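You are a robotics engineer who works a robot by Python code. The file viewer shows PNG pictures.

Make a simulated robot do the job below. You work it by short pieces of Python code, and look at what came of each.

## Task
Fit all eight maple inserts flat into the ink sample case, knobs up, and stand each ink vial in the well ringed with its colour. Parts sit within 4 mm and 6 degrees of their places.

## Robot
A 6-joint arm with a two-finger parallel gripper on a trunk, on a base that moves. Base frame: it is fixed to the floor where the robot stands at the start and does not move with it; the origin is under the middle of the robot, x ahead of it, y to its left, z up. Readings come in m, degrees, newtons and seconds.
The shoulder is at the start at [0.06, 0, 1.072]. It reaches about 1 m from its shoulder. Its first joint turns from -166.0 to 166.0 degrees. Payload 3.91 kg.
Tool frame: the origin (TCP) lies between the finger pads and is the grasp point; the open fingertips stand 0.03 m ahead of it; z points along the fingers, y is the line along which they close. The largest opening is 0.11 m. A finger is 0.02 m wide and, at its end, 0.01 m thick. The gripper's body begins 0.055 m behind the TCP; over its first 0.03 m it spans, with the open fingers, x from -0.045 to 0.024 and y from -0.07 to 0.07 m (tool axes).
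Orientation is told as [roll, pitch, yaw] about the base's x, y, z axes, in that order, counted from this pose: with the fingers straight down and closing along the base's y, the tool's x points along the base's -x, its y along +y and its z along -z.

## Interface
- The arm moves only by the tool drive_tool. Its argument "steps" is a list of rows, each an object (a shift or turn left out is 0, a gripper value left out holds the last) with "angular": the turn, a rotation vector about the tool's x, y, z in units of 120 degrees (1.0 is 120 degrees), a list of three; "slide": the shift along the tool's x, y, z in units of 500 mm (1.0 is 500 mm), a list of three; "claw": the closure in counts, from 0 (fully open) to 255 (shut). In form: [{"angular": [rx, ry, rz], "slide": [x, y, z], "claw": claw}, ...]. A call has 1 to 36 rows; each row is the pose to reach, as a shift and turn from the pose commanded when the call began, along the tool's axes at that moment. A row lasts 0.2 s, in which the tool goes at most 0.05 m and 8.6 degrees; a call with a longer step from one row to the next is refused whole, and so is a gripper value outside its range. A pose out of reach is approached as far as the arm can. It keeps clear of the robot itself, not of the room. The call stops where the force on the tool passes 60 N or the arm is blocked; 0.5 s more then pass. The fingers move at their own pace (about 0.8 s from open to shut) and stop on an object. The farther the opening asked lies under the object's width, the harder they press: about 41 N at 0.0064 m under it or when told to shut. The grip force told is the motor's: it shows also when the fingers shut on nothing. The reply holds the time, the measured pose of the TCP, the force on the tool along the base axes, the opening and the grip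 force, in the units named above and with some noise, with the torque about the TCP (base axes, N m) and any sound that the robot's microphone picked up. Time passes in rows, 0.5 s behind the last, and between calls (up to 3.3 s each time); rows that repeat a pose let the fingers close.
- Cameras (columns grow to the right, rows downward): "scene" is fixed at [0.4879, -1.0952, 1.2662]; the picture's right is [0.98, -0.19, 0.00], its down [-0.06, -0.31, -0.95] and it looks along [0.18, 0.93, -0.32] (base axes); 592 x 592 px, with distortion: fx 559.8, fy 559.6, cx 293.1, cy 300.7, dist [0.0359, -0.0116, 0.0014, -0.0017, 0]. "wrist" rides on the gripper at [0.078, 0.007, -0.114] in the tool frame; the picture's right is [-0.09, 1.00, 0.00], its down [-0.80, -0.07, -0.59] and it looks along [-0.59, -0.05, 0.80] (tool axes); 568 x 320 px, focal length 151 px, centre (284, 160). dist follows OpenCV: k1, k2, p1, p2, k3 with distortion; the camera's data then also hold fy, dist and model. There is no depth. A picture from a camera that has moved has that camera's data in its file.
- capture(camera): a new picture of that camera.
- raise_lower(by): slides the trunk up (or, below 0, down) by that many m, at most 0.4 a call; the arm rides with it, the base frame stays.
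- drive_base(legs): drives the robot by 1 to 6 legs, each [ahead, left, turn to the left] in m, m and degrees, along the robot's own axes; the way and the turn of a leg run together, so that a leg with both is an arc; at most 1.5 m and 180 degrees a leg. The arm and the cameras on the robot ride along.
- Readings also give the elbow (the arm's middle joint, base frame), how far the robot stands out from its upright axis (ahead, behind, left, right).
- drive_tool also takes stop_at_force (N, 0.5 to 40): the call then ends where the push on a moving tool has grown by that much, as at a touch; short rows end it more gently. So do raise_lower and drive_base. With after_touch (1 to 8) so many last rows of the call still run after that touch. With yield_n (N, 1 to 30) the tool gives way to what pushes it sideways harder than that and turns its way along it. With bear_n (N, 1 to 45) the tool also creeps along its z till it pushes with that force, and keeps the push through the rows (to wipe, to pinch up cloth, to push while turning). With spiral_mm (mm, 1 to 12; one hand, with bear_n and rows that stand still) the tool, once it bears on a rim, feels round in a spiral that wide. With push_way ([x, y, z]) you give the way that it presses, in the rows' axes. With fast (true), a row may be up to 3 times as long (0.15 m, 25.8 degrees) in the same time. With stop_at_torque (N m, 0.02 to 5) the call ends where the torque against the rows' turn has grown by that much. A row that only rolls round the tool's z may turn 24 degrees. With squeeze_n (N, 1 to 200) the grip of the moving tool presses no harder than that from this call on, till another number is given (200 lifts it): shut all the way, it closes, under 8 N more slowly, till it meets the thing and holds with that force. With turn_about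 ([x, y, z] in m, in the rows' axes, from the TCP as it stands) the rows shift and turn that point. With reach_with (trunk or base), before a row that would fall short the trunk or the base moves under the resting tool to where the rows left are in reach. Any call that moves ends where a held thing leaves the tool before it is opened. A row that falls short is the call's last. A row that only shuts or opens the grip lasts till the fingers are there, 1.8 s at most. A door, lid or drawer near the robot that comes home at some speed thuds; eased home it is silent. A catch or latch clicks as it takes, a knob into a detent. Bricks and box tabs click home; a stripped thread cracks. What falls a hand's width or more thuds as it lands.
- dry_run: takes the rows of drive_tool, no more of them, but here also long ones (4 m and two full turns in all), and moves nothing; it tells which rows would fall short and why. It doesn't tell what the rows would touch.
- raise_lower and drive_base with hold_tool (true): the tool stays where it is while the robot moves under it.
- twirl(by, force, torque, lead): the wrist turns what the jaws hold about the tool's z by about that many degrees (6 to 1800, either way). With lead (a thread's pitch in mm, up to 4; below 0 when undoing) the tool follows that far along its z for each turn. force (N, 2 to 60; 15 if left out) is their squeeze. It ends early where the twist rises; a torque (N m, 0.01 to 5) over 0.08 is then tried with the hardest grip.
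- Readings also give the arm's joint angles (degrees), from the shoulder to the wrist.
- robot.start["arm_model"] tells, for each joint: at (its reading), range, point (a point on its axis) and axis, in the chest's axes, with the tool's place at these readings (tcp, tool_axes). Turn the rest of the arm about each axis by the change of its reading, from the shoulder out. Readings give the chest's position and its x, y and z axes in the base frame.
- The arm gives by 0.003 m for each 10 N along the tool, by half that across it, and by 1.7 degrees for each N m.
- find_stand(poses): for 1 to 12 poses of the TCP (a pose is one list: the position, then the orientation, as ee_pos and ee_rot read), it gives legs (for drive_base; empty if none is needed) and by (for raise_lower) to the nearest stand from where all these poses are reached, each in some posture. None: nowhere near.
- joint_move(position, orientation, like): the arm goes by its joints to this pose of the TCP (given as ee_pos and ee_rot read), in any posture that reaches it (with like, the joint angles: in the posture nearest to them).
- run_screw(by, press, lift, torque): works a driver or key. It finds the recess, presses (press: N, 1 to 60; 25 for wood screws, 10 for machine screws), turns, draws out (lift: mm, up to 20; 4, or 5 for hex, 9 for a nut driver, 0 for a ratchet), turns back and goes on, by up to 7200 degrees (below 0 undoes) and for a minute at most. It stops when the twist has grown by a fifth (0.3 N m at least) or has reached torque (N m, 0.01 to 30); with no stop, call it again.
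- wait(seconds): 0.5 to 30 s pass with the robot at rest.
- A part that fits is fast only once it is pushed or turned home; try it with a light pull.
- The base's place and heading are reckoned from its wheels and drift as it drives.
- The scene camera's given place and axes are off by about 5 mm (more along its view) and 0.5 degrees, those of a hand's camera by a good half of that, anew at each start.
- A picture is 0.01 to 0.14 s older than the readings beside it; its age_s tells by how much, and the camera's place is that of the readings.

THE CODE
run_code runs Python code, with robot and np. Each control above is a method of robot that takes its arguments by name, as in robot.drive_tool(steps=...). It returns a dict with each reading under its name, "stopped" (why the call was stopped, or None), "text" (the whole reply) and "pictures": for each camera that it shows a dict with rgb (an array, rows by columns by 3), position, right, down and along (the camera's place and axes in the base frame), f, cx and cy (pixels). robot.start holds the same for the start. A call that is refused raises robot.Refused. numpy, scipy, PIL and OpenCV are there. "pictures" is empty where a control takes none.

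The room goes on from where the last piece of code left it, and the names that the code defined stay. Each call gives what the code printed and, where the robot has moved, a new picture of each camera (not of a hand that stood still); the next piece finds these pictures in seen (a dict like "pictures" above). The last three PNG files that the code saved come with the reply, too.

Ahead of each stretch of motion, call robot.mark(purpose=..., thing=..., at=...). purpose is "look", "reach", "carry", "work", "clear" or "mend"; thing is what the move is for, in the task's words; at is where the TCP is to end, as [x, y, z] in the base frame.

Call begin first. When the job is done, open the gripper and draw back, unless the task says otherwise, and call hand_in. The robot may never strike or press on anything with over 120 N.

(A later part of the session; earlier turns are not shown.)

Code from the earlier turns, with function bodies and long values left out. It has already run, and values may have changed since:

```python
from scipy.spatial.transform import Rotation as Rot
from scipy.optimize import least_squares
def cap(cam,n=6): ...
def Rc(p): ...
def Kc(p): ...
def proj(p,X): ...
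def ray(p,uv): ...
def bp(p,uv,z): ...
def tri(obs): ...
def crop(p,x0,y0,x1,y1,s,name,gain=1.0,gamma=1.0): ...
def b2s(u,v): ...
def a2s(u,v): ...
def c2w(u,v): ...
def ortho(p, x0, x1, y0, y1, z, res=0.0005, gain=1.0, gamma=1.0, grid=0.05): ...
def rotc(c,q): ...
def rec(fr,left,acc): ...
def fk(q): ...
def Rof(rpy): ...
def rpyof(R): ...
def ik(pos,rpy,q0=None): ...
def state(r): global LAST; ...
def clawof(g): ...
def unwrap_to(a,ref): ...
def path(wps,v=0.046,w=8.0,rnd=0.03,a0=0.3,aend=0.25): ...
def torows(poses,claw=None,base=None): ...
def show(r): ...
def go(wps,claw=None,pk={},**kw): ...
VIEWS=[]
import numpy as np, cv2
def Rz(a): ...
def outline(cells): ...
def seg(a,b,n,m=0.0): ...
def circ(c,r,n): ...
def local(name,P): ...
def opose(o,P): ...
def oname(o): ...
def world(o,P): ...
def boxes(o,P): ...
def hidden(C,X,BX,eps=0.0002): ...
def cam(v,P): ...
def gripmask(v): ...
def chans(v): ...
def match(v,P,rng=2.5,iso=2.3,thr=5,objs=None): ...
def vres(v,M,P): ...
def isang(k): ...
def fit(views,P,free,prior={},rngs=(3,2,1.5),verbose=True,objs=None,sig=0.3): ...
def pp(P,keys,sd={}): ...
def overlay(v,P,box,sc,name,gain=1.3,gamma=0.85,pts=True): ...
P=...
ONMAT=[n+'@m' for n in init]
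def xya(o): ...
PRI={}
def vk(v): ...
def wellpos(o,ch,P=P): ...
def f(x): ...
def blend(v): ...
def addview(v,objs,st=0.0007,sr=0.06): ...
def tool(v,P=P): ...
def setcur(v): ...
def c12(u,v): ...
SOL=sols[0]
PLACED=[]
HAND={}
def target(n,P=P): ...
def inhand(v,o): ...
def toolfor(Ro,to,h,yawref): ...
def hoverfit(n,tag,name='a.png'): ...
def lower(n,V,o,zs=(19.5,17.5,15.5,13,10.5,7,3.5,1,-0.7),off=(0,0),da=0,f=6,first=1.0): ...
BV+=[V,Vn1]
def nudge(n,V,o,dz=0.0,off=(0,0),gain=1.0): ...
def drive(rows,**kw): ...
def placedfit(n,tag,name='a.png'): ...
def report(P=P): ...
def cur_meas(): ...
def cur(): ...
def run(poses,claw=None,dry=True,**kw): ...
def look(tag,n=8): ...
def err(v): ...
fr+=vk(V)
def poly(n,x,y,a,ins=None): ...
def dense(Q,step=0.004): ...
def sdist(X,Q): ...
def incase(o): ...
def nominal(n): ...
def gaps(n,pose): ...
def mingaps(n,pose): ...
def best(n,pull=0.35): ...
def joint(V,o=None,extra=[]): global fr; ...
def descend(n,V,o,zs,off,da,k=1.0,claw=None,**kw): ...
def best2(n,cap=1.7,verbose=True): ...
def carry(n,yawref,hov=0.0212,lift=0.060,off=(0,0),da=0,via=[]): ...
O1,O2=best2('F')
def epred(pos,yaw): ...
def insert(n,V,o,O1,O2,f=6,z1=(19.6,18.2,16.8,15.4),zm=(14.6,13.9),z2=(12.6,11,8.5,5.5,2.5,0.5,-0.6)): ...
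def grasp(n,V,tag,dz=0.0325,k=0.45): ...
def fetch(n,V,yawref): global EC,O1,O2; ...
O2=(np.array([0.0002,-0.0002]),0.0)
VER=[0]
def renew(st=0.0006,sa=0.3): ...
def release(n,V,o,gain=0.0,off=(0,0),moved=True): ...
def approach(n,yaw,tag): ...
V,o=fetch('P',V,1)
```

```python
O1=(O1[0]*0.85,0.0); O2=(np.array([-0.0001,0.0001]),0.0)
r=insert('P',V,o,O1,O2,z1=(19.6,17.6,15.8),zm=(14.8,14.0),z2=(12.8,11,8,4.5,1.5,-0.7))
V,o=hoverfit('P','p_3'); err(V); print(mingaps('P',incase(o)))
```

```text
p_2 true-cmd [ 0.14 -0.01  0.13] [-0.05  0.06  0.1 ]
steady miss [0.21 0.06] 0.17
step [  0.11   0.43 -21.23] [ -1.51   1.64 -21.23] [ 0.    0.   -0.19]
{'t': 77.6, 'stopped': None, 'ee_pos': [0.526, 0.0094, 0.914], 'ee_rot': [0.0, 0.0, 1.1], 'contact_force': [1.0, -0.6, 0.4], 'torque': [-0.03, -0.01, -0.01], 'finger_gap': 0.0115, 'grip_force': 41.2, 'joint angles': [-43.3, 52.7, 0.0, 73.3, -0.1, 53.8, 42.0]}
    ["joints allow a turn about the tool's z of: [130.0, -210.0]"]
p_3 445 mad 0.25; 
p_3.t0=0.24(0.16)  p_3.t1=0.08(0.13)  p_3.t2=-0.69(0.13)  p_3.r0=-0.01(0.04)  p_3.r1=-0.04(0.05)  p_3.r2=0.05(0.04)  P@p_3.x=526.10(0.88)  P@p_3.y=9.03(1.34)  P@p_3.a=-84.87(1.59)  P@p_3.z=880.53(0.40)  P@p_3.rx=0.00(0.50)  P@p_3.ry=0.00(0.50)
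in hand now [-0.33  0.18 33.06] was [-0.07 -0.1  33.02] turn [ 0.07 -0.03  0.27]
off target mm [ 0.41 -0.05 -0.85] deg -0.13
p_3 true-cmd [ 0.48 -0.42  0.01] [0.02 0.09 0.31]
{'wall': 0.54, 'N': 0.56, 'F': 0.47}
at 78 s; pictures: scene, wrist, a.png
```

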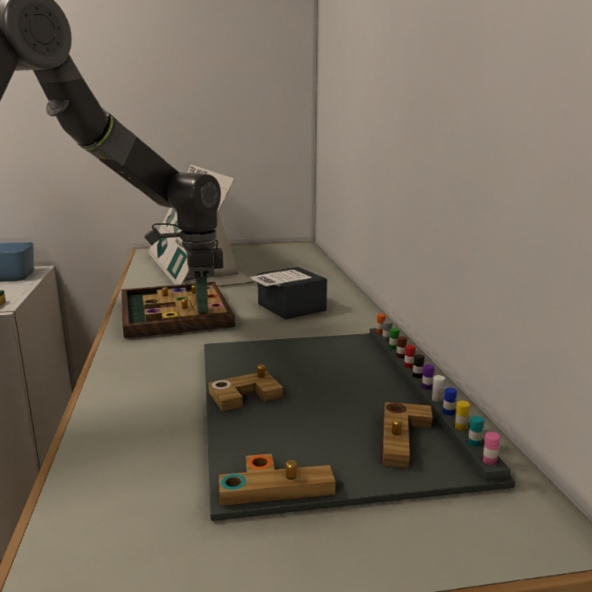

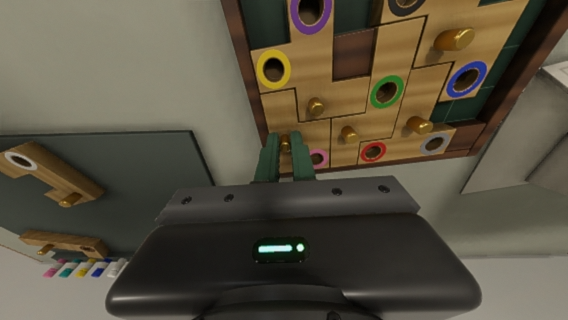

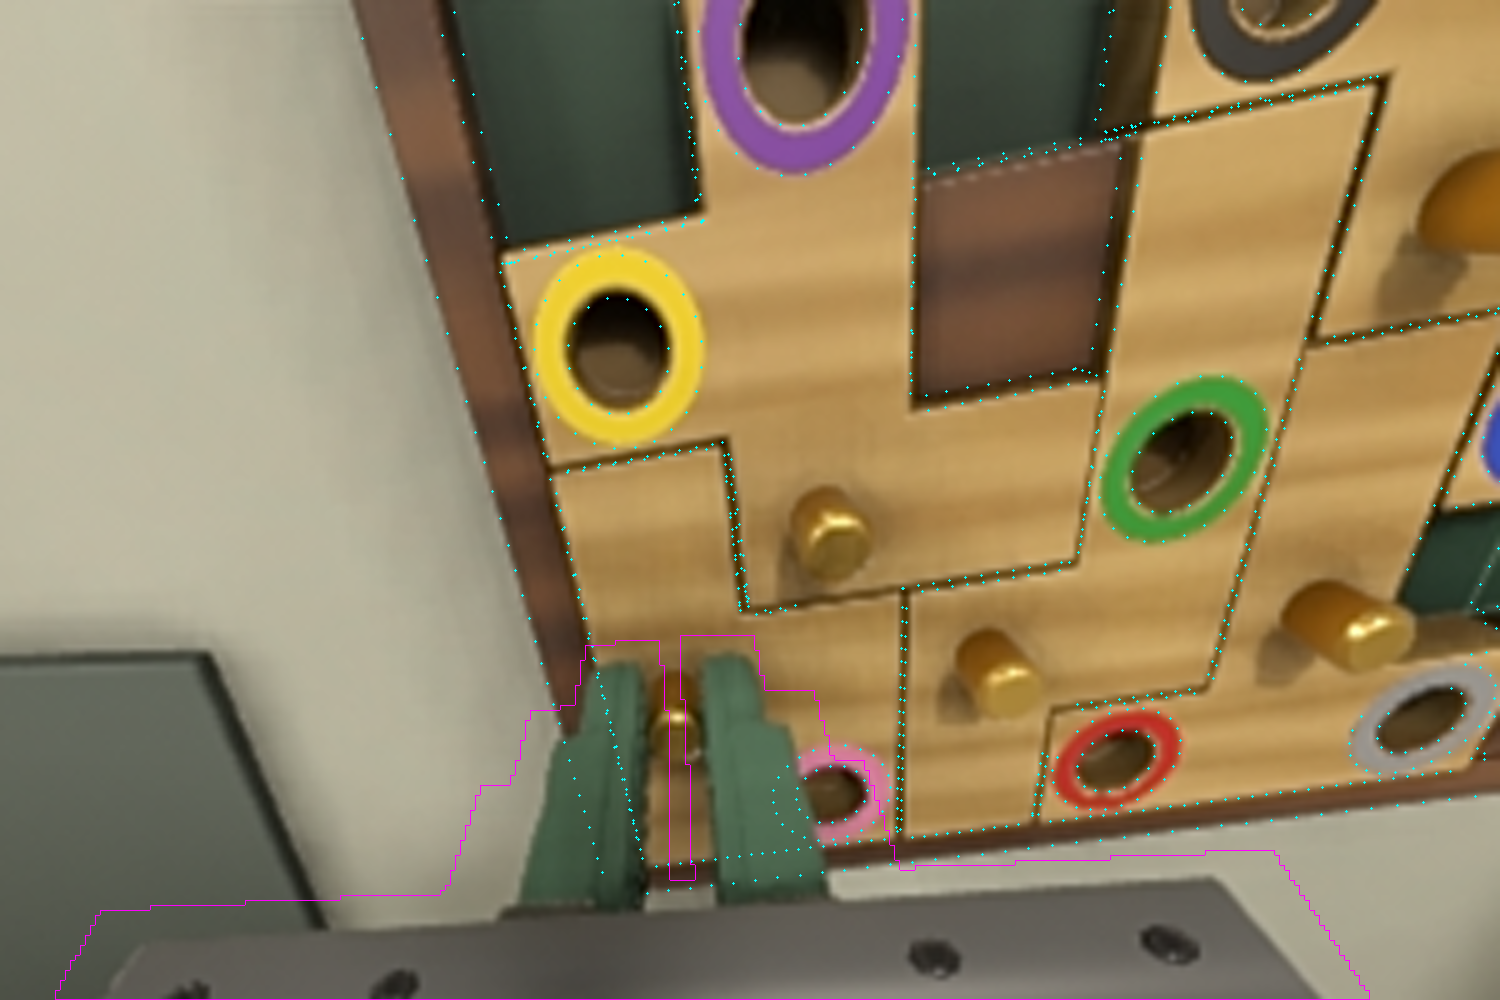

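```python
V=release('P',V,o)
V=approach('U',-10,'u_0')
```

```text
{'t': 78.1, 'stopped': None, 'ee_pos': [0.5248, 0.01, 0.9127], 'ee_rot': [-0.1, 0.0, 1.1], 'contact_force': [1.0, 0.5, -0.1], 'torque': [0.0, 0.01, 0.04], 'finger_gap': 0.0343, 'grip_force': 0.0, 'joint angles': [-43.3, 52.8, 0.0, 73.3, -0.1, 53.8, 42.0]}
    ['mean force: [0.0, -0.27, 1.2]', "joints allow a turn about the tool's z of: [130.0, -210.0]"]
case.z=864.19(0.62)  case.x=469.07(0.17)  case.y=100.34(0.17)  case.a=5.27(0.05)  pitch=32.02(0.04)  ins=0.50(0.02)  th=17.16(0.09)  mx=0.67(0.08)  my=0.61(0.08)  W.t0=-0.17(0.19)  W.t1=-0.65(0.37)  W.t2=2.86(0.47)  W.r0=-0.10(0.03)  W.r1=0.02(0.03)  W.r2=-0.05(0.04)
N [ 0.48 -0.28] 0.14 | T [ 0.22 -0.48] 0.63 | F [-0.15  0.46] 0.12 | W [ 0.64 -0.01] -0.18 | P [-0.22 -0.29] -0.16 | 
p_r true-cmd [ 0.08 -0.11 -1.05] [-0.07  0.08  0.25]
{'t': 81.1, 'stopped': None, 'ee_pos': [0.5988, -0.2994, 0.9401], 'ee_rot': [0.0, -0.3, -9.7], 'contact_force': [1.1, 0.5, -1.1], 'torque': [-0.01, 0.02, 0.0], 'finger_gap': 0.0343, 'grip_force': 0.1, 'joint angles': [-11.1, 46.4, 0.0, 80.9, -0.2, 52.4, 20.8]}
    ["joints allow a turn about the tool's z of: [150.0, -190.0]"]
u_0 259 mad 0.23; 
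u_0.t0=-0.20(0.33)  u_0.t1=0.25(0.49)  u_0.t2=-0.10(0.32)  u_0.r0=-0.02(0.05)  u_0.r1=0.01(0.05)  u_0.r2=-0.00(0.05)  U@m.x=599.25(0.30)  U@m.y=-300.48(0.43)  U@m.a=13.85(0.22)
u_0 true-cmd [-0.07  0.62 -0.14] [-0.11 -0.19  0.34]
at 81 s; pictures: scene, wrist, c.png, a.png
```

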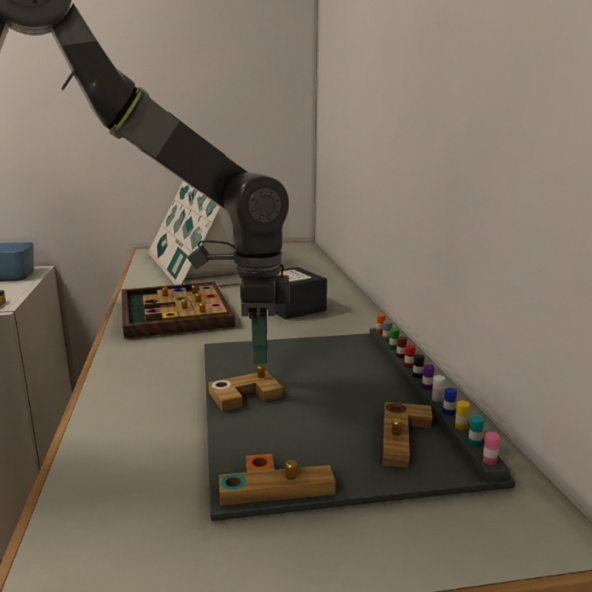

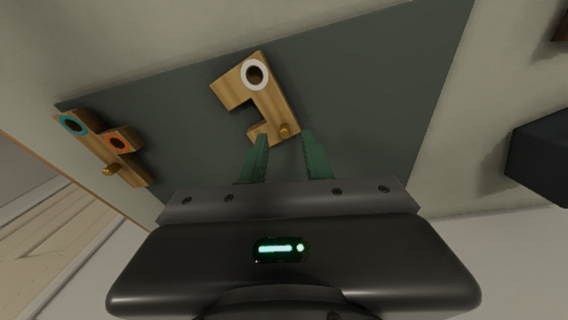

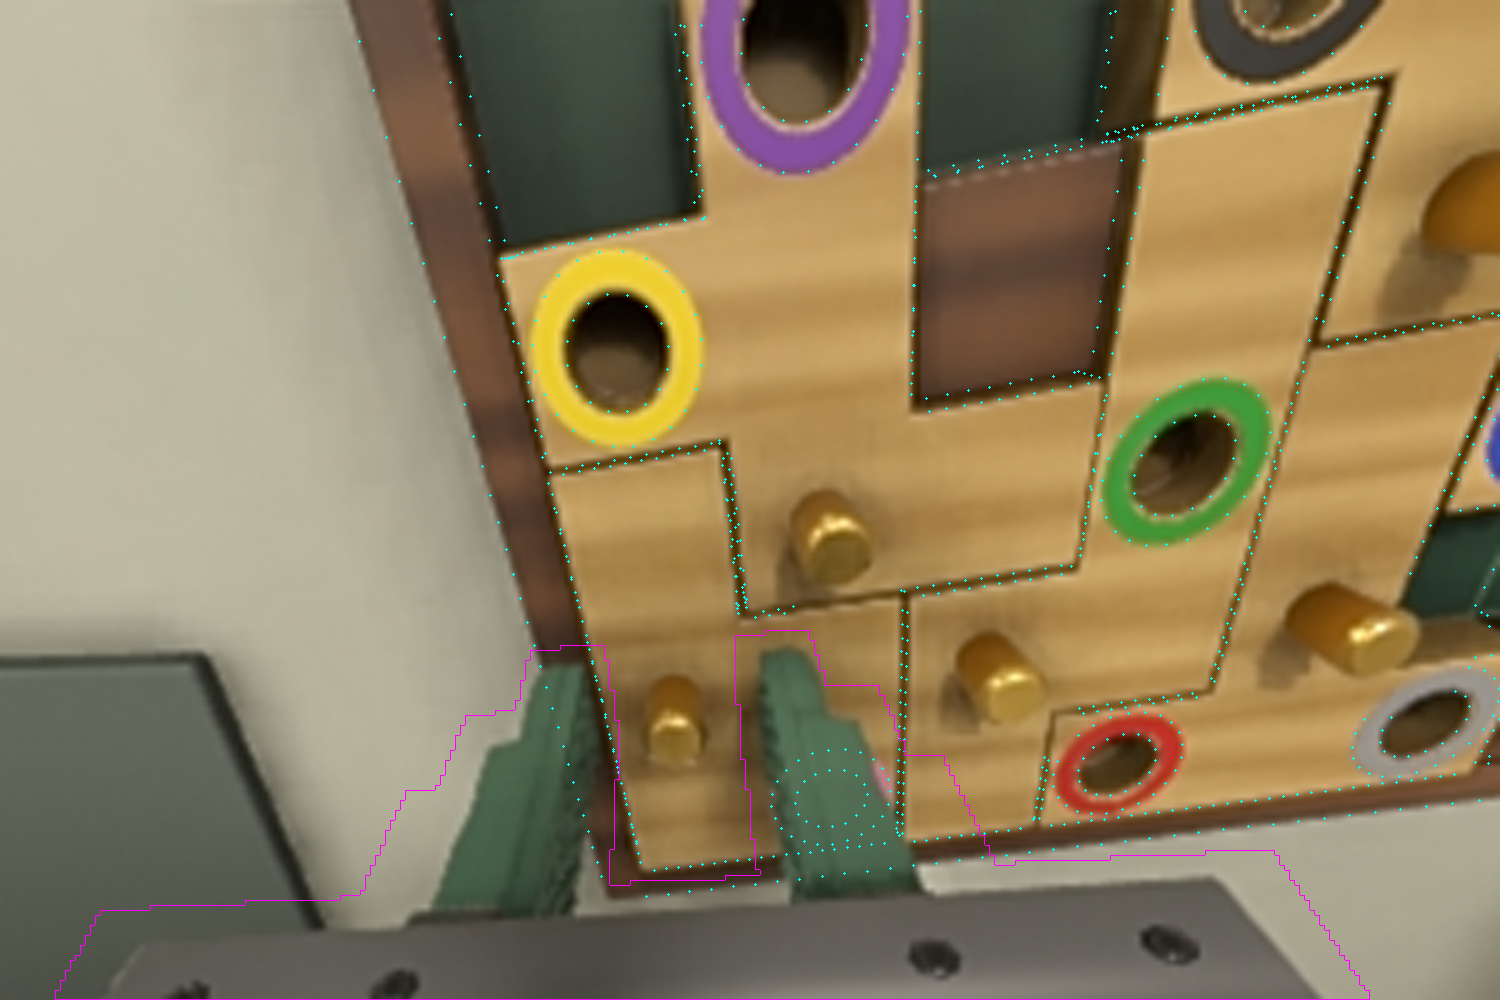

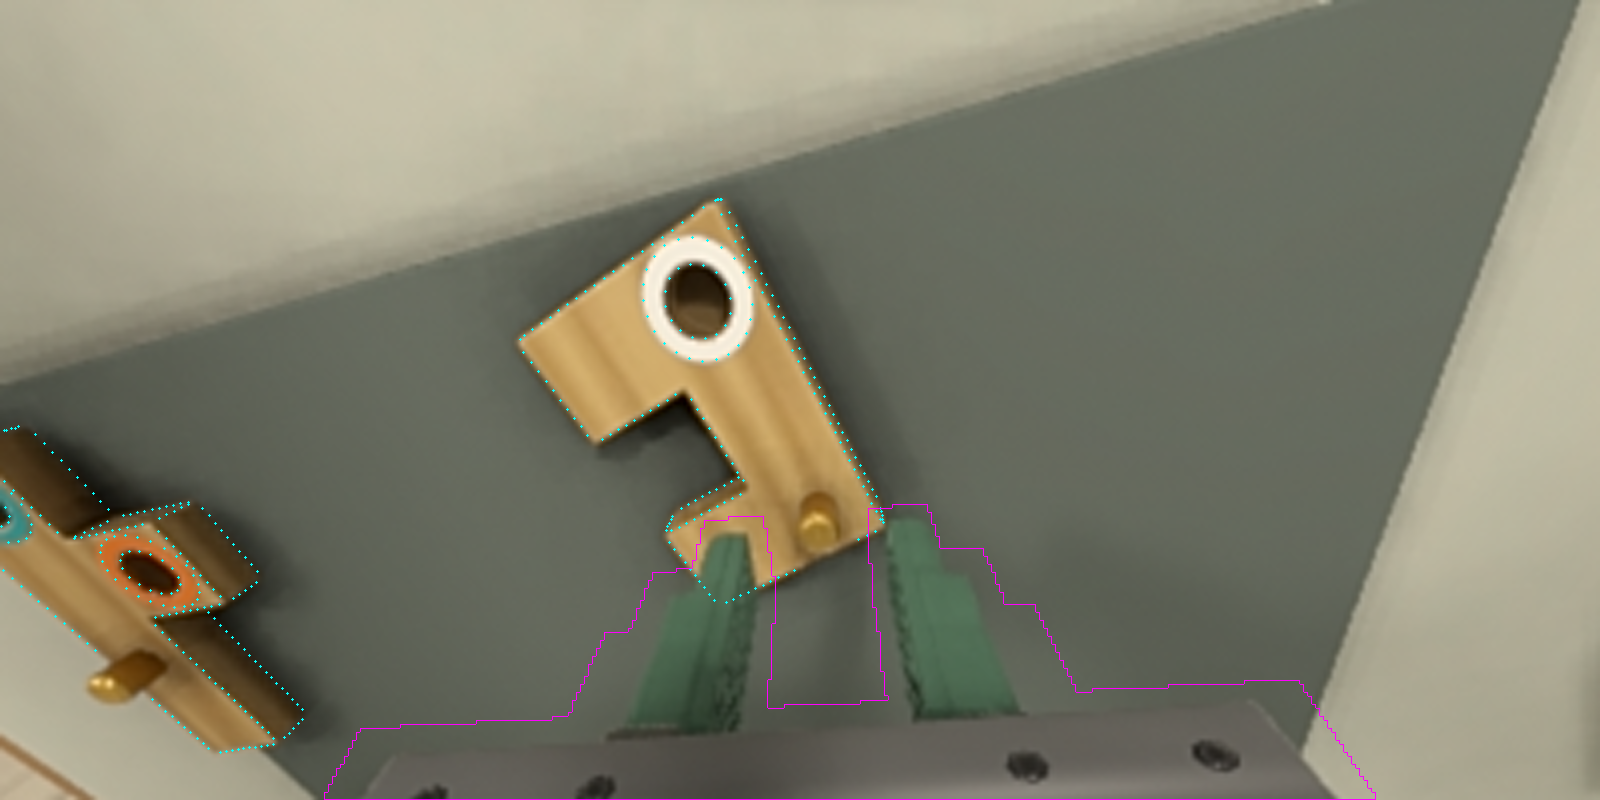

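```python
R,t=tool(V); assert np.linalg.norm((t-opose('U@m',P)[1])[:2])<0.006
V,o=fetch('U',V,71)
```

```text
case.z=864.19(0.62)  case.x=469.06(0.17)  case.y=100.34(0.17)  case.a=5.27(0.05)  pitch=32.02(0.03)  ins=0.50(0.02)  th=17.15(0.09)  mx=0.68(0.08)  my=0.62(0.08)  W.t0=-0.15(0.18)  W.t1=-0.65(0.37)  W.t2=2.85(0.47)  W.r0=-0.10(0.03)  W.r1=0.01(0.03)  W.r2=-0.05(0.04)
N [ 0.48 -0.27] 0.14 | T [ 0.23 -0.48] 0.63 | F [-0.14  0.46] 0.11 | W [ 0.64 -0.01] -0.19 | P [-0.2  -0.29] -0.16 | 
U offset [-0.24  0.21  0.  ] {'wall': 0.82, 'blk': 1.25, 'N': 1.71, 'F': 0.85, 'W': 0.85}
U offset [-0.    0.01  0.01] {'wall': 1.05, 'blk': 1.01, 'N': 1.54, 'F': 0.66, 'W': 1.04}
u_0 true-cmd [ 0.18  0.69 -0.06] [-0.11 -0.19  0.31]
{'t': 83.1, 'stopped': None, 'ee_pos': [0.6001, -0.3021, 0.91], 'ee_rot': [0.0, -0.3, -9.7], 'contact_force': [0.2, -0.8, 0.4], 'torque': [0.01, 0.01, -0.04], 'finger_gap': 0.0113, 'grip_force': 41.5, 'joint angles': [-10.9, 49.5, 0.0, 81.3, -0.2, 49.0, 20.6]}
    ["joints allow a turn about the tool's z of: [150.0, -190.0]"]
u_1 306 mad 0.24; 
u_1.t0=0.20(0.30)  u_1.t1=0.55(0.45)  u_1.t2=-0.35(0.28)  u_1.r0=-0.04(0.05)  u_1.r1=0.01(0.05)  u_1.r2=0.02(0.05)  U@g.x=599.46(0.27)  U@g.y=-301.55(0.40)  U@g.a=13.33(0.16)  U@g.z=877.24(0.18)
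u_1 true-cmd [ 1.16 -0.9   0.68] [-0.1  -0.15  0.18]
in hand [ 1.14 -0.17 33.08]
EC [-0.1465283   0.11091253  0.        ]
18 [0.39229932 0.06225304 0.91442127] [ 0.          0.         72.12191471]
{'t': 87.0, 'stopped': None, 'ee_pos': [0.3923, 0.0612, 0.9352], 'ee_rot': [-0.1, -0.2, 72.2], 'contact_force': [0.2, 1.0, -0.4], 'torque': [0.02, 0.01, 0.03], 'finger_gap': 0.0114, 'grip_force': 41.4, 'joint angles': [-57.6, 44.9, 0.0, 85.1, -0.1, 49.7, -14.7]}
    ["joints allow a turn about the tool's z of: [180.0, -150.0]"]
u_2 271 mad 0.17; 
u_2.t0=-0.01(0.27)  u_2.t1=0.37(0.20)  u_2.t2=0.13(0.29)  u_2.r0=0.01(0.06)  u_2.r1=0.01(0.05)  u_2.r2=-0.02(0.04)  U@u_2.x=389.14(0.33)  U@u_2.y=61.03(0.16)  U@u_2.a=97.60(0.27)  U@u_2.z=902.56(0.36)  U@u_2.rx=0.06(0.46)  U@u_2.ry=0.02(0.47)
in hand now [ 1.87  2.41 33.18] was [ 1.14 -0.17 33.08] turn [-0.13 -0.03 -2.22]
off target mm [-3.16 -0.08 21.22] deg 2.33
case.z=864.17(0.61)  case.x=469.06(0.16)  case.y=100.33(0.16)  case.a=5.27(0.05)  pitch=32.02(0.03)  ins=0.50(0.02)  th=17.16(0.09)  mx=0.68(0.07)  my=0.63(0.08)  W.t0=-0.14(0.18)  W.t1=-0.64(0.36)  W.t2=2.86(0.46)  W.r0=-0.09(0.03)  W.r1=0.02(0.03)  W.r2=-0.05(0.04)
N [ 0.55 -0.23] 0.18 | T [ 0.24 -0.48] 0.64 | F [-0.16  0.43] 0.11 | W [ 0.64 -0.01] -0.19 | P [-0.04 -0.34] -0.23 | 
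u_2 true-cmd [-0.41 -0.29  0.11] [-0.2  -0.18  0.12]
{'wall': -2.77, 'blk': 3.57, 'F': -0.92, 'W': -1.15}
U offset [-0.26  0.19 -0.  ] {'wall': 0.8, 'blk': 1.27, 'N': 1.8, 'F': 0.86, 'W': 0.86}
U offset [-0.    0.01  0.01] {'wall': 1.05, 'blk': 1.01, 'N': 1.6, 'F': 0.68, 'W': 1.04}
at 87 s; pictures: scene, wrist, b.png, a.png
```

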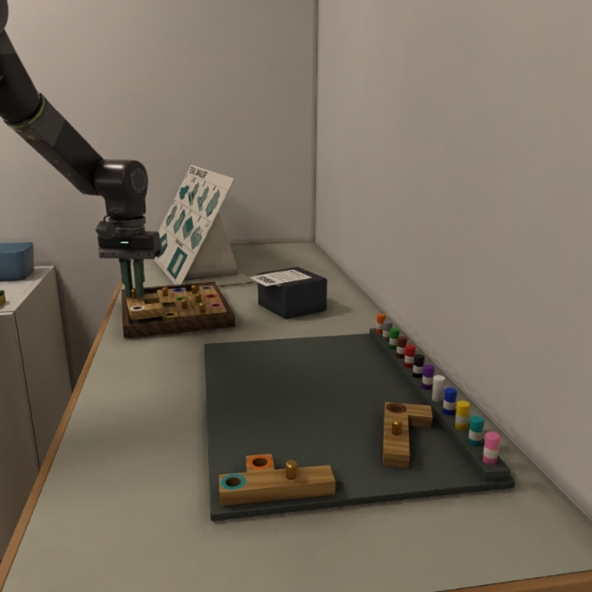

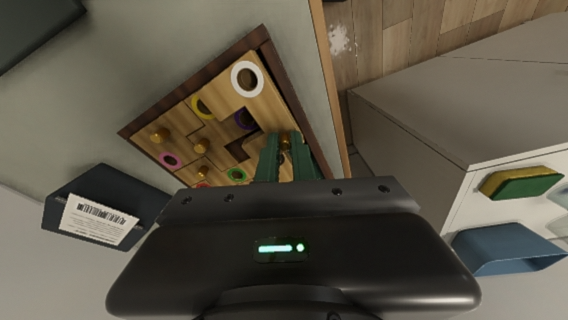

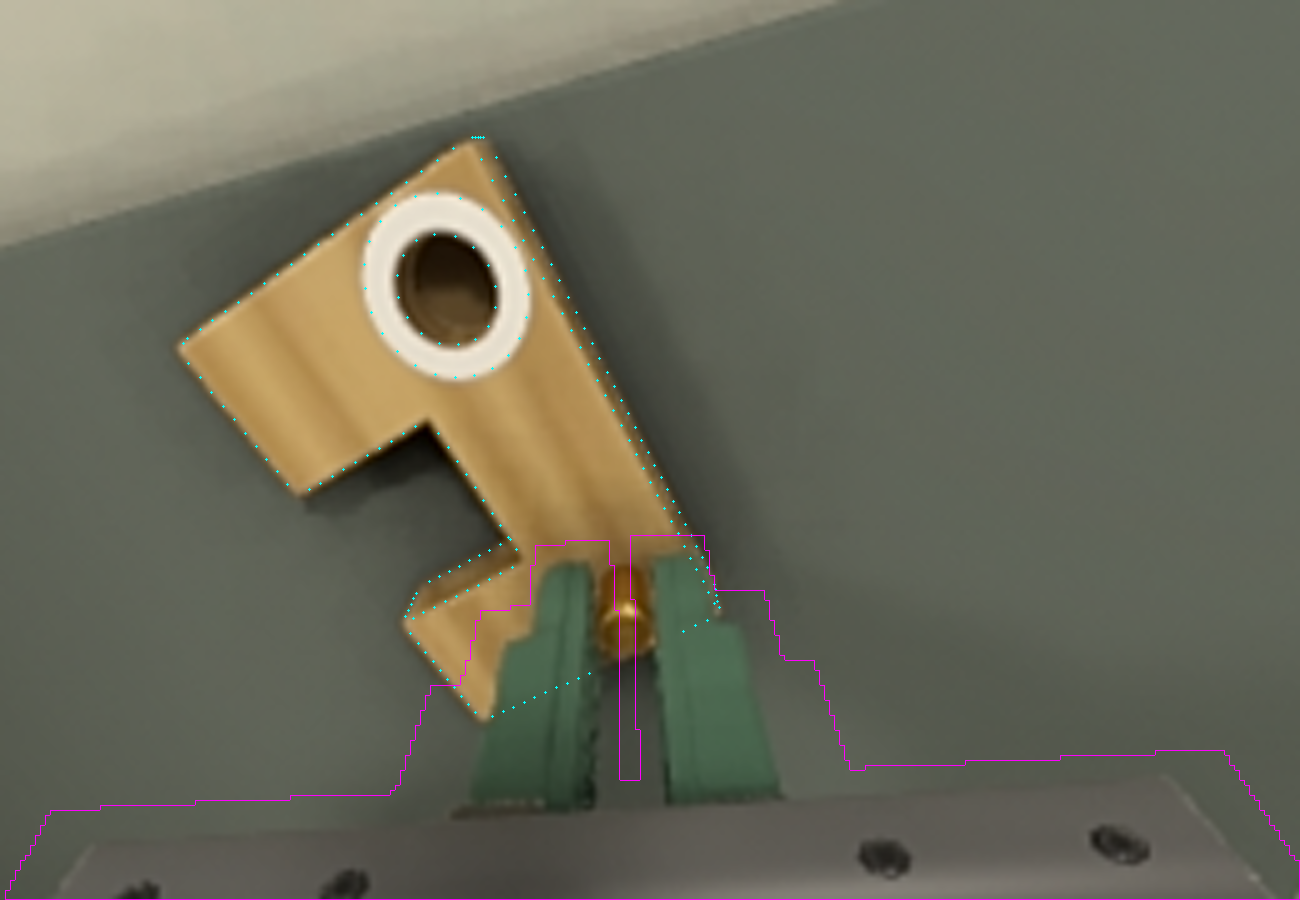

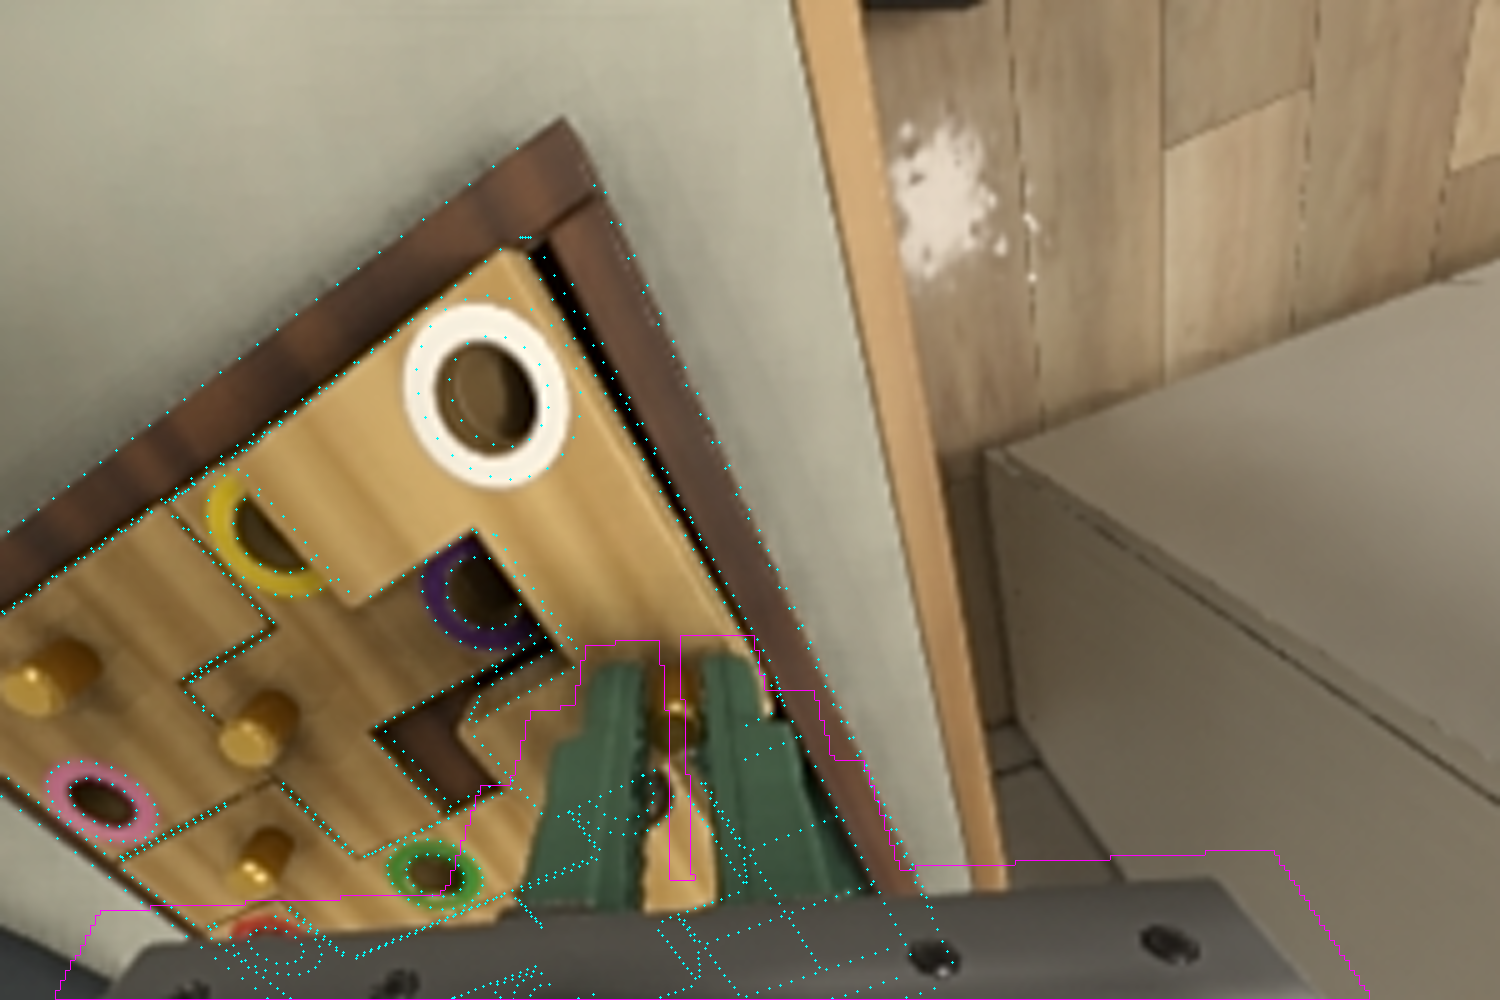

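```python
def refit_hand(n,V,o,H0,name='a.png',starts=[(a,b) for a in(-3,-1.5,0,1.5,3) for b in(-2,0,2)]):
    R,t=tool(V); res=[]
    def setp(u):
        Rh=Rot.from_rotvec(np.radians([u[5],u[1],u[0]])).as_matrix(); piv=H0[1]+[0,0,-0.008]
        Ro=R@Rh@H0[0]; to=R@(piv+Rh@(H0[1]-piv)+np.array(u[2:5])*0.001)+t
        P[o+'.x'],P[o+'.y'],P[o+'.z']=map(float,to); nz=Ro[:,2]; ax=np.cross([0,0,1],nz); rv=ax*np.arcsin(np.linalg.norm(ax))/(np.linalg.norm(ax)+1e-15)
        Ry=Rot.from_rotvec(rv).as_matrix().T@Ro; P[o+'.a']=float(np.degrees(np.arctan2(Ry[1,0],Ry[0,0]))); P[o+'.rx'],P[o+'.ry']=map(float,np.degrees(rv[:2]))
    sg=np.array([3,2,0.5,0.15,0.3,0.4])
    for a,b in starts:
        u=np.array([a,b,0,0,0,0.])
        for rng in(3,2,1.5):
            setp(u); M=match(V,P,rng,objs=[o]); w=np.concatenate([m['w'] for m in M])
            def f(u): setp(u); r0=vres(V,M,P); return np.r_[w*np.sign(r0)*np.sqrt(np.log1p((r0/0.35)**2))*0.6,u/sg]
            oo=least_squares(f,u,diff_step=None,x_scale=sg); u=oo.x
        setp(u); r0=vres(V,M,P); res.append((-(w*np.exp(-0.5*(r0/0.3)**2)).sum(),u,np.sqrt(np.diag(np.linalg.inv(oo.jac.T@oo.jac)))))
    res.sort(key=lambda x:x[0])
    for s_,u,sd_ in res[:3]+res[-1:]: print(round(s_,1),'yaw,pitch,dx,dy,dz,roll',u.round(2),sd_.round(2))
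    setp(res[0][1]); overlay(V,P,(170,10,350,170),8,name)
    print('off target mm',((opose(o,P)[1]-target(n)[1])*1000).round(2),'deg',round((P[o+'.a']-P['case.a']-90*SOL[n][0]+180)%360-180,2),'tilt',round(P[o+'.rx'],2),round(P[o+'.ry'],2))
Vg=[v for v in VIEWS if v['tag']=='u_1'][0]; H0=inhand(Vg,'U@g')
fr=[k for k in fr if not k.startswith(o+'.')]
refit_hand('U',V,o,H0)
```

```text
-77.5 yaw,pitch,dx,dy,dz,roll [-2.01 -0.17 -0.37  0.08 -0.1  -0.  ] [0.21 0.67 0.17 0.12 0.27 0.31]
-76.6 yaw,pitch,dx,dy,dz,roll [-2.01 -0.18 -0.37  0.08 -0.1   0.  ] [0.21 0.68 0.17 0.12 0.27 0.31]
-76.5 yaw,pitch,dx,dy,dz,roll [-2.01 -0.18 -0.37  0.08 -0.09 -0.  ] [0.21 0.68 0.17 0.12 0.27 0.31]
-12.1 yaw,pitch,dx,dy,dz,roll [ 2.19 -1.76  0.   -0.02 -0.04  0.07] [0.39 1.19 0.33 0.14 0.29 0.37]
off target mm [-0.41  0.2  21.42] deg 2.12 tilt 0.16 -0.15
at 87 s; pictures: a.png
```

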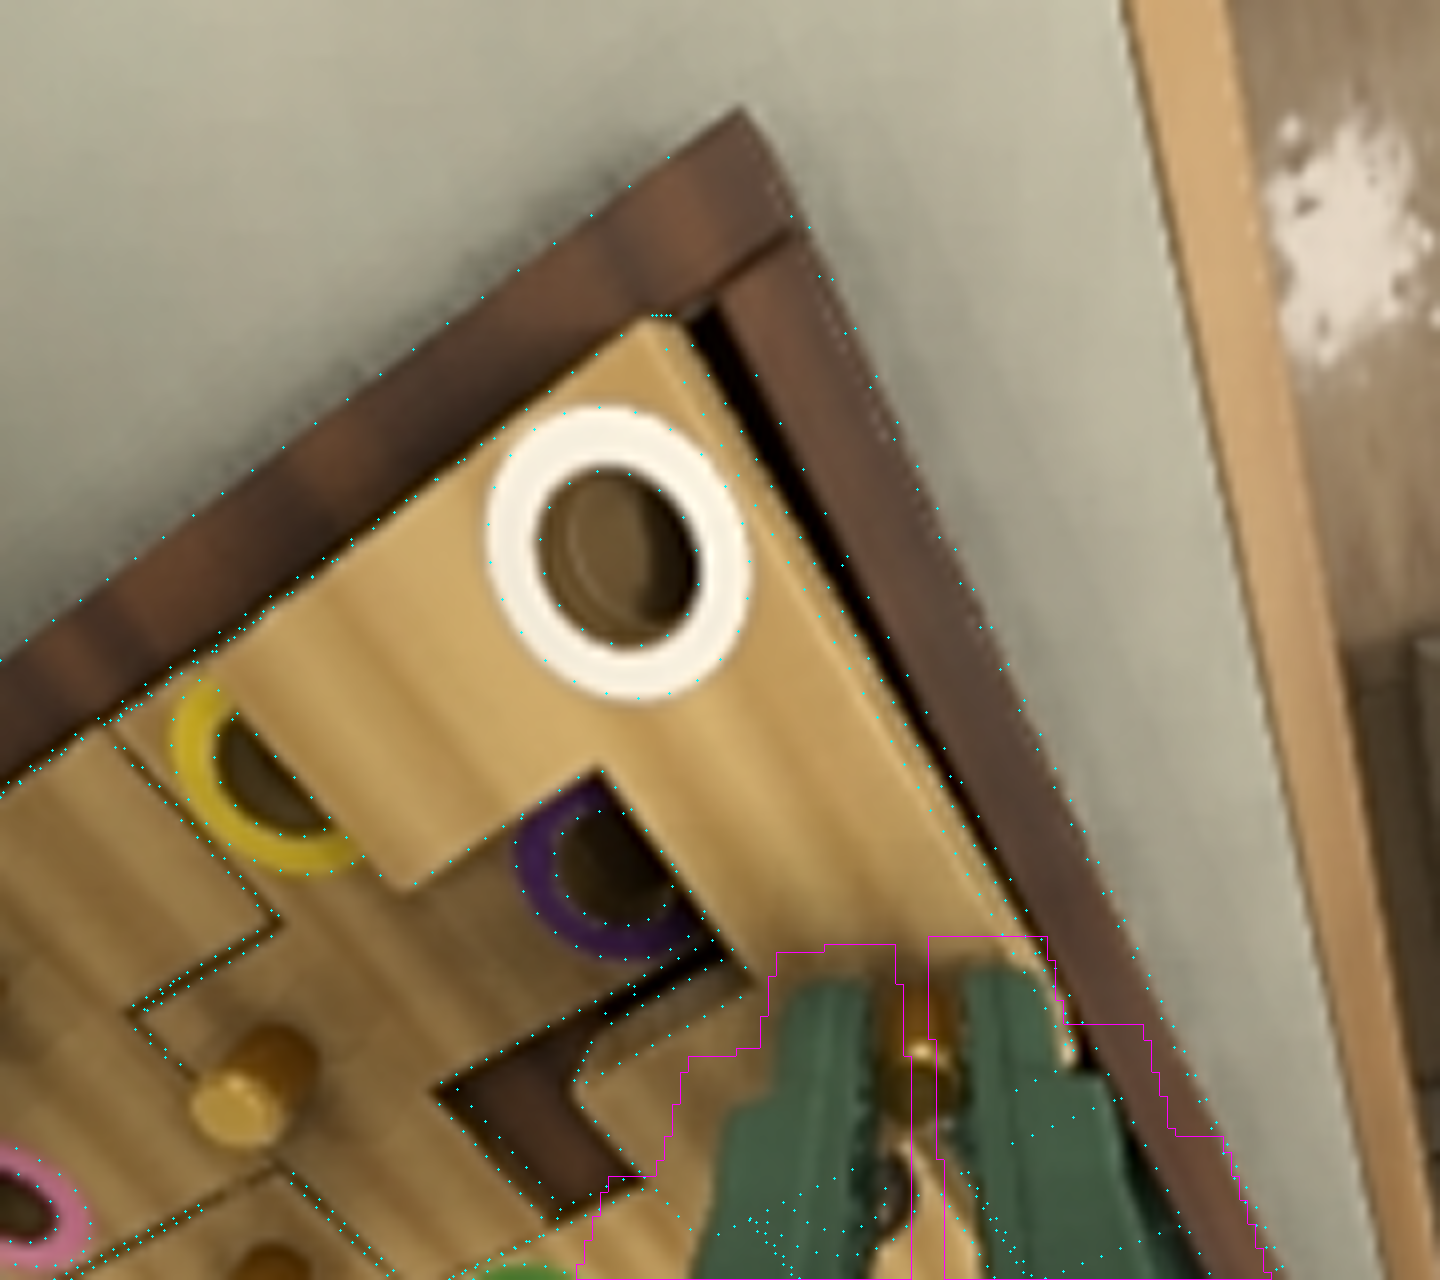

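```python
BV=[v for v in BV if v is not V]; fr=[k for k in fr if k not in vk(V)]
HAND['U']=inhand(V,o)
O1=((Rz(P['case.a'])@[-0.0010,0.0002,0])[:2],0.0); O2=(np.array([0.0,0.0]),0.0)
x0=np.array(nominal('U')); print(mingaps('U',x0+[-0.001,0.0002,0]))
r=insert('U',V,o,O1,O2,z1=(20.2,19,17.5,15.8),zm=(14.8,14.0),z2=(12.8,11,8,4.5,1.5,-0.7))
def hoverfit(n,tag,name='a.png',starts=[(a,0) for a in(-3,-1.5,0,1.5,3)]):
    V=look(tag); o=n+'@'+tag; addview(V,['case']+PLACED+[o])
    R,t=tool(V); Ro=R@HAND[n][0]; to=R@HAND[n][1]+t
    P[o+'.x'],P[o+'.y'],P[o+'.z']=map(float,to); P[o+'.a']=float(np.degrees(np.arctan2(Ro[1,0],Ro[0,0]))); P[o+'.rx']=P[o+'.ry']=0.
    fit([V],P,vk(V),{k:(0,0.0015 if '.t' in k else 0.1) for k in vk(V)},rngs=(4,3,2),objs=['case']+PLACED,verbose=False)
    sd=fit([V],P,vk(V),PRI,rngs=(2,1.5),objs=['case']+PLACED); pp(P,sd,sd)
    refit_hand(n,V,o,HAND[n],name,starts); overlay(V,P,(150,0,450,200),5,name); return V,o
V,o=hoverfit('U','u_3'); err(V); print(mingaps('U',incase(o)))
```

```text
{'wall': 0.05, 'blk': 2.01, 'N': 2.53, 'F': 0.87, 'W': 0.85}
u_2 true-cmd [-0.41 -0.29  0.11] [-0.2  -0.18  0.12]
steady miss [-0.28 -0.08] 0.18
step [ -0.71  -0.3  -21.42] [  0.3   -0.41 -21.42] [ 0.    0.   -2.18]
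{'t': 89.7, 'stopped': None, 'ee_pos': [0.3924, 0.0629, 0.9149], 'ee_rot': [-0.2, 0.0, 69.9], 'contact_force': [1.2, 0.9, 1.9], 'torque': [-0.05, -0.04, -0.06], 'finger_gap': 0.0114, 'grip_force': 40.9, 'joint angles': [-57.7, 47.1, 0.0, 85.6, -0.2, 47.2, -12.2]}
    ["joints allow a turn about the tool's z of: [180.0, -160.0]"]
u_3 196 mad 0.16; 
u_3.t0=0.28(0.21)  u_3.t1=-0.55(0.18)  u_3.t2=-0.04(0.25)  u_3.r0=-0.01(0.06)  u_3.r1=-0.01(0.05)  u_3.r2=-0.01(0.04)
-33.5 yaw,pitch,dx,dy,dz,roll [-0.27  1.02  0.08 -0.03 -0.12  0.21] [0.28 0.87 0.19 0.14 0.28 0.34]
-33.5 yaw,pitch,dx,dy,dz,roll [-0.26  1.04  0.08 -0.03 -0.12  0.2 ] [0.28 0.87 0.19 0.14 0.28 0.34]
-33.4 yaw,pitch,dx,dy,dz,roll [-0.27  1.03  0.08 -0.03 -0.11  0.2 ] [0.28 0.87 0.19 0.14 0.28 0.34]
-33.4 yaw,pitch,dx,dy,dz,roll [-0.27  1.05  0.08 -0.03 -0.12  0.2 ] [0.28 0.87 0.19 0.14 0.28 0.34]
off target mm [-0.47 -0.32  0.38] deg 0.07 tilt -1.08 0.06
u_3 true-cmd [-0.69 -0.06  1.07] [-0.2   0.03 -0.02]
{'wall': 0.53, 'blk': 1.5, 'N': 2.16, 'F': 0.44, 'W': 1.27}
at 90 s; pictures: scene, wrist, a.png
```

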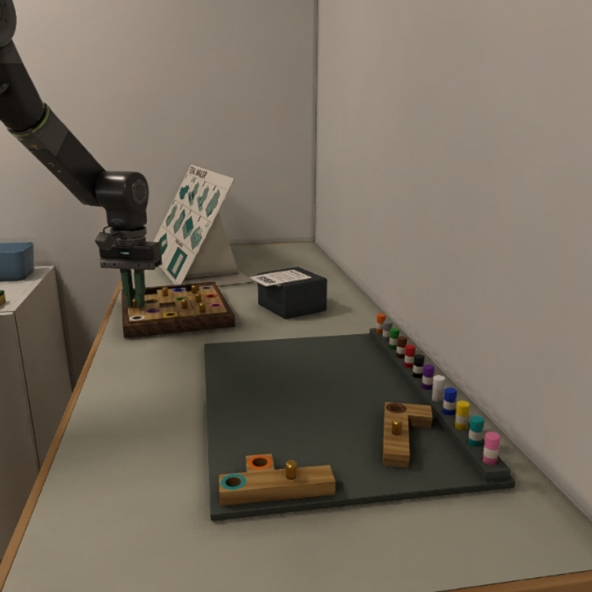

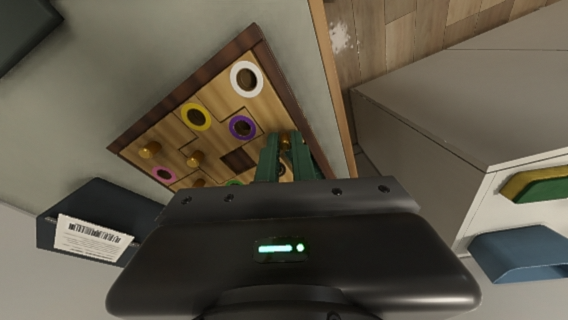

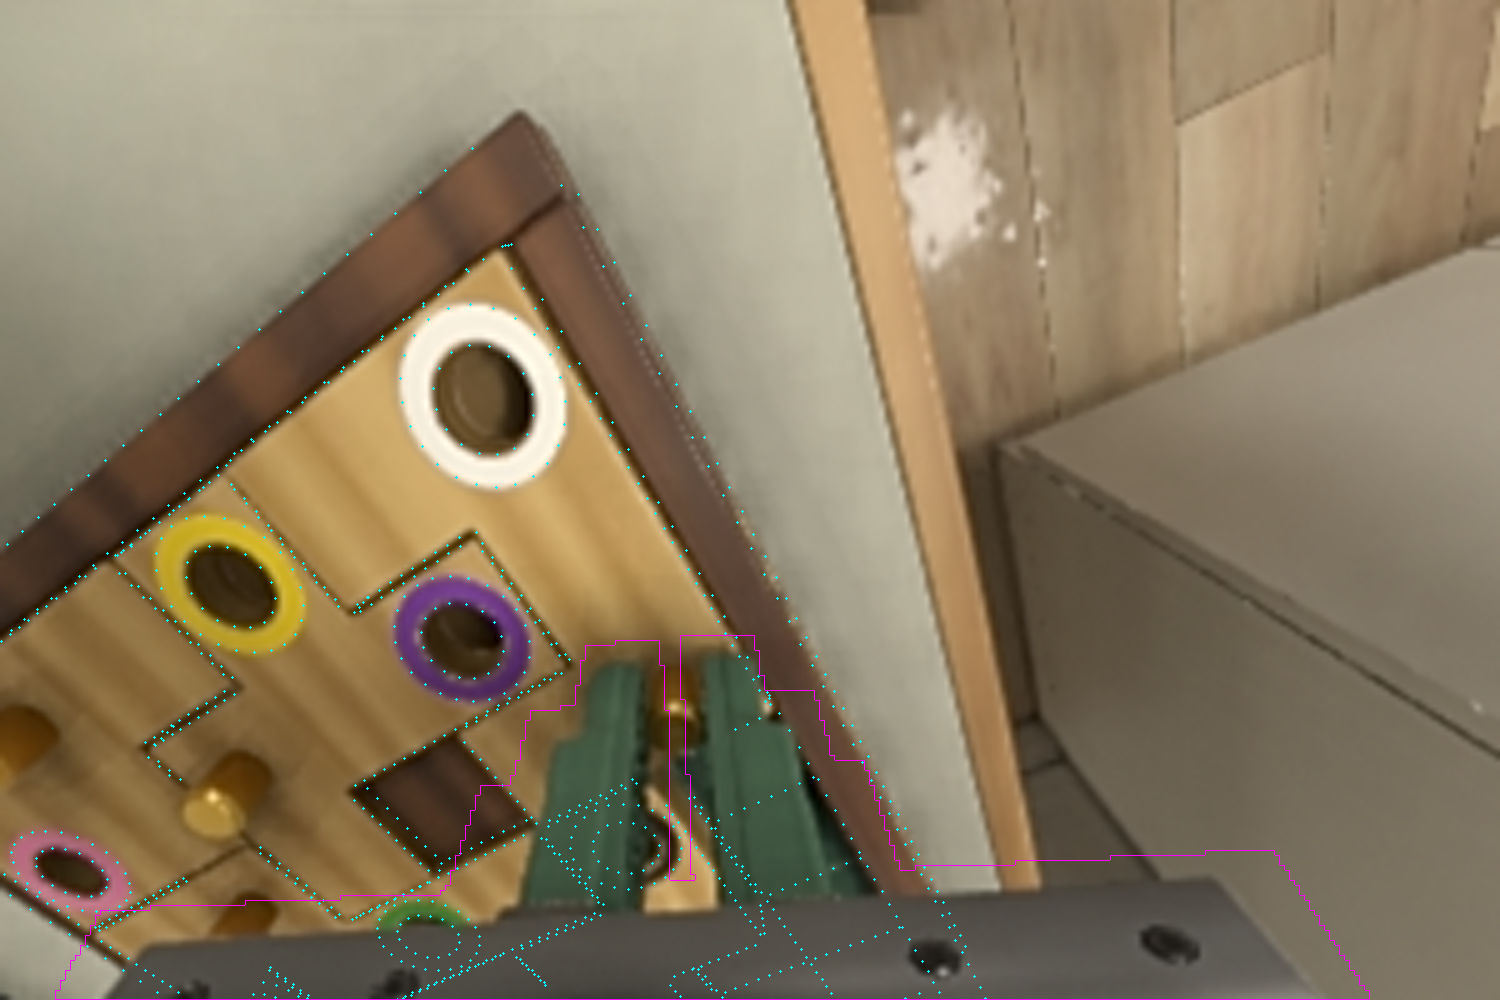

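```python
V=release('U',V,o)
V=approach('Y',45,'y_0')
```

```text
{'t': 90.4, 'stopped': None, 'ee_pos': [0.3912, 0.0621, 0.9131], 'ee_rot': [-0.2, 0.1, 69.9], 'contact_force': [0.0, -0.6, 0.0], 'torque': [0.0, 0.02, -0.02], 'finger_gap': 0.0341, 'grip_force': 0.1, 'joint angles': [-57.8, 47.2, 0.0, 85.6, -0.3, 47.2, -12.1]}
    ['mean force: [1.23, 0.26, 0.81]', "joints allow a turn about the tool's z of: [180.0, -160.0]"]
case.z=864.14(0.62)  case.x=468.99(0.15)  case.y=100.36(0.15)  case.a=5.27(0.04)  pitch=32.02(0.03)  ins=0.50(0.02)  th=17.17(0.09)  mx=0.70(0.07)  my=0.63(0.08)  W.t0=-0.16(0.18)  W.t1=-0.67(0.37)  W.t2=2.84(0.47)  W.r0=-0.10(0.03)  W.r1=0.02(0.03)  W.r2=-0.05(0.04)
N [ 0.61 -0.26] 0.18 | T [ 0.3  -0.52] 0.64 | F [0.11 0.36] 0.08 | W [ 0.89 -0.16] -0.11 | P [ 0.27 -0.52] -0.28 | U [-0.02 -0.3 ] 0.29 | 
u_r true-cmd [-1.28  0.18 -0.32] [-0.27  0.14 -0.03]
{'t': 95.2, 'stopped': None, 'ee_pos': [0.5951, -0.5557, 0.9427], 'ee_rot': [0.0, -0.2, 45.0], 'contact_force': [-0.1, 0.2, -0.6], 'torque': [-0.01, 0.01, -0.01], 'finger_gap': 0.0341, 'grip_force': 0.2, 'joint angles': [15.7, 50.0, 0.0, 73.0, 0.2, 56.7, -60.9]}
    ["joints allow a turn about the tool's z of: [230.0, -110.0]"]
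y_0 275 mad 0.18; 
y_0.t0=0.25(0.58)  y_0.t1=0.03(0.67)  y_0.t2=0.03(0.43)  y_0.r0=-0.02(0.04)  y_0.r1=-0.01(0.06)  y_0.r2=-0.02(0.05)  Y@m.x=595.61(0.57)  Y@m.y=-555.22(0.64)  Y@m.a=-3.33(0.17)
y_0 true-cmd [ 0.68 -0.04  0.99] [-0.1  -0.15  0.01]
at 95 s; pictures: scene, wrist, c.png, a.png
```

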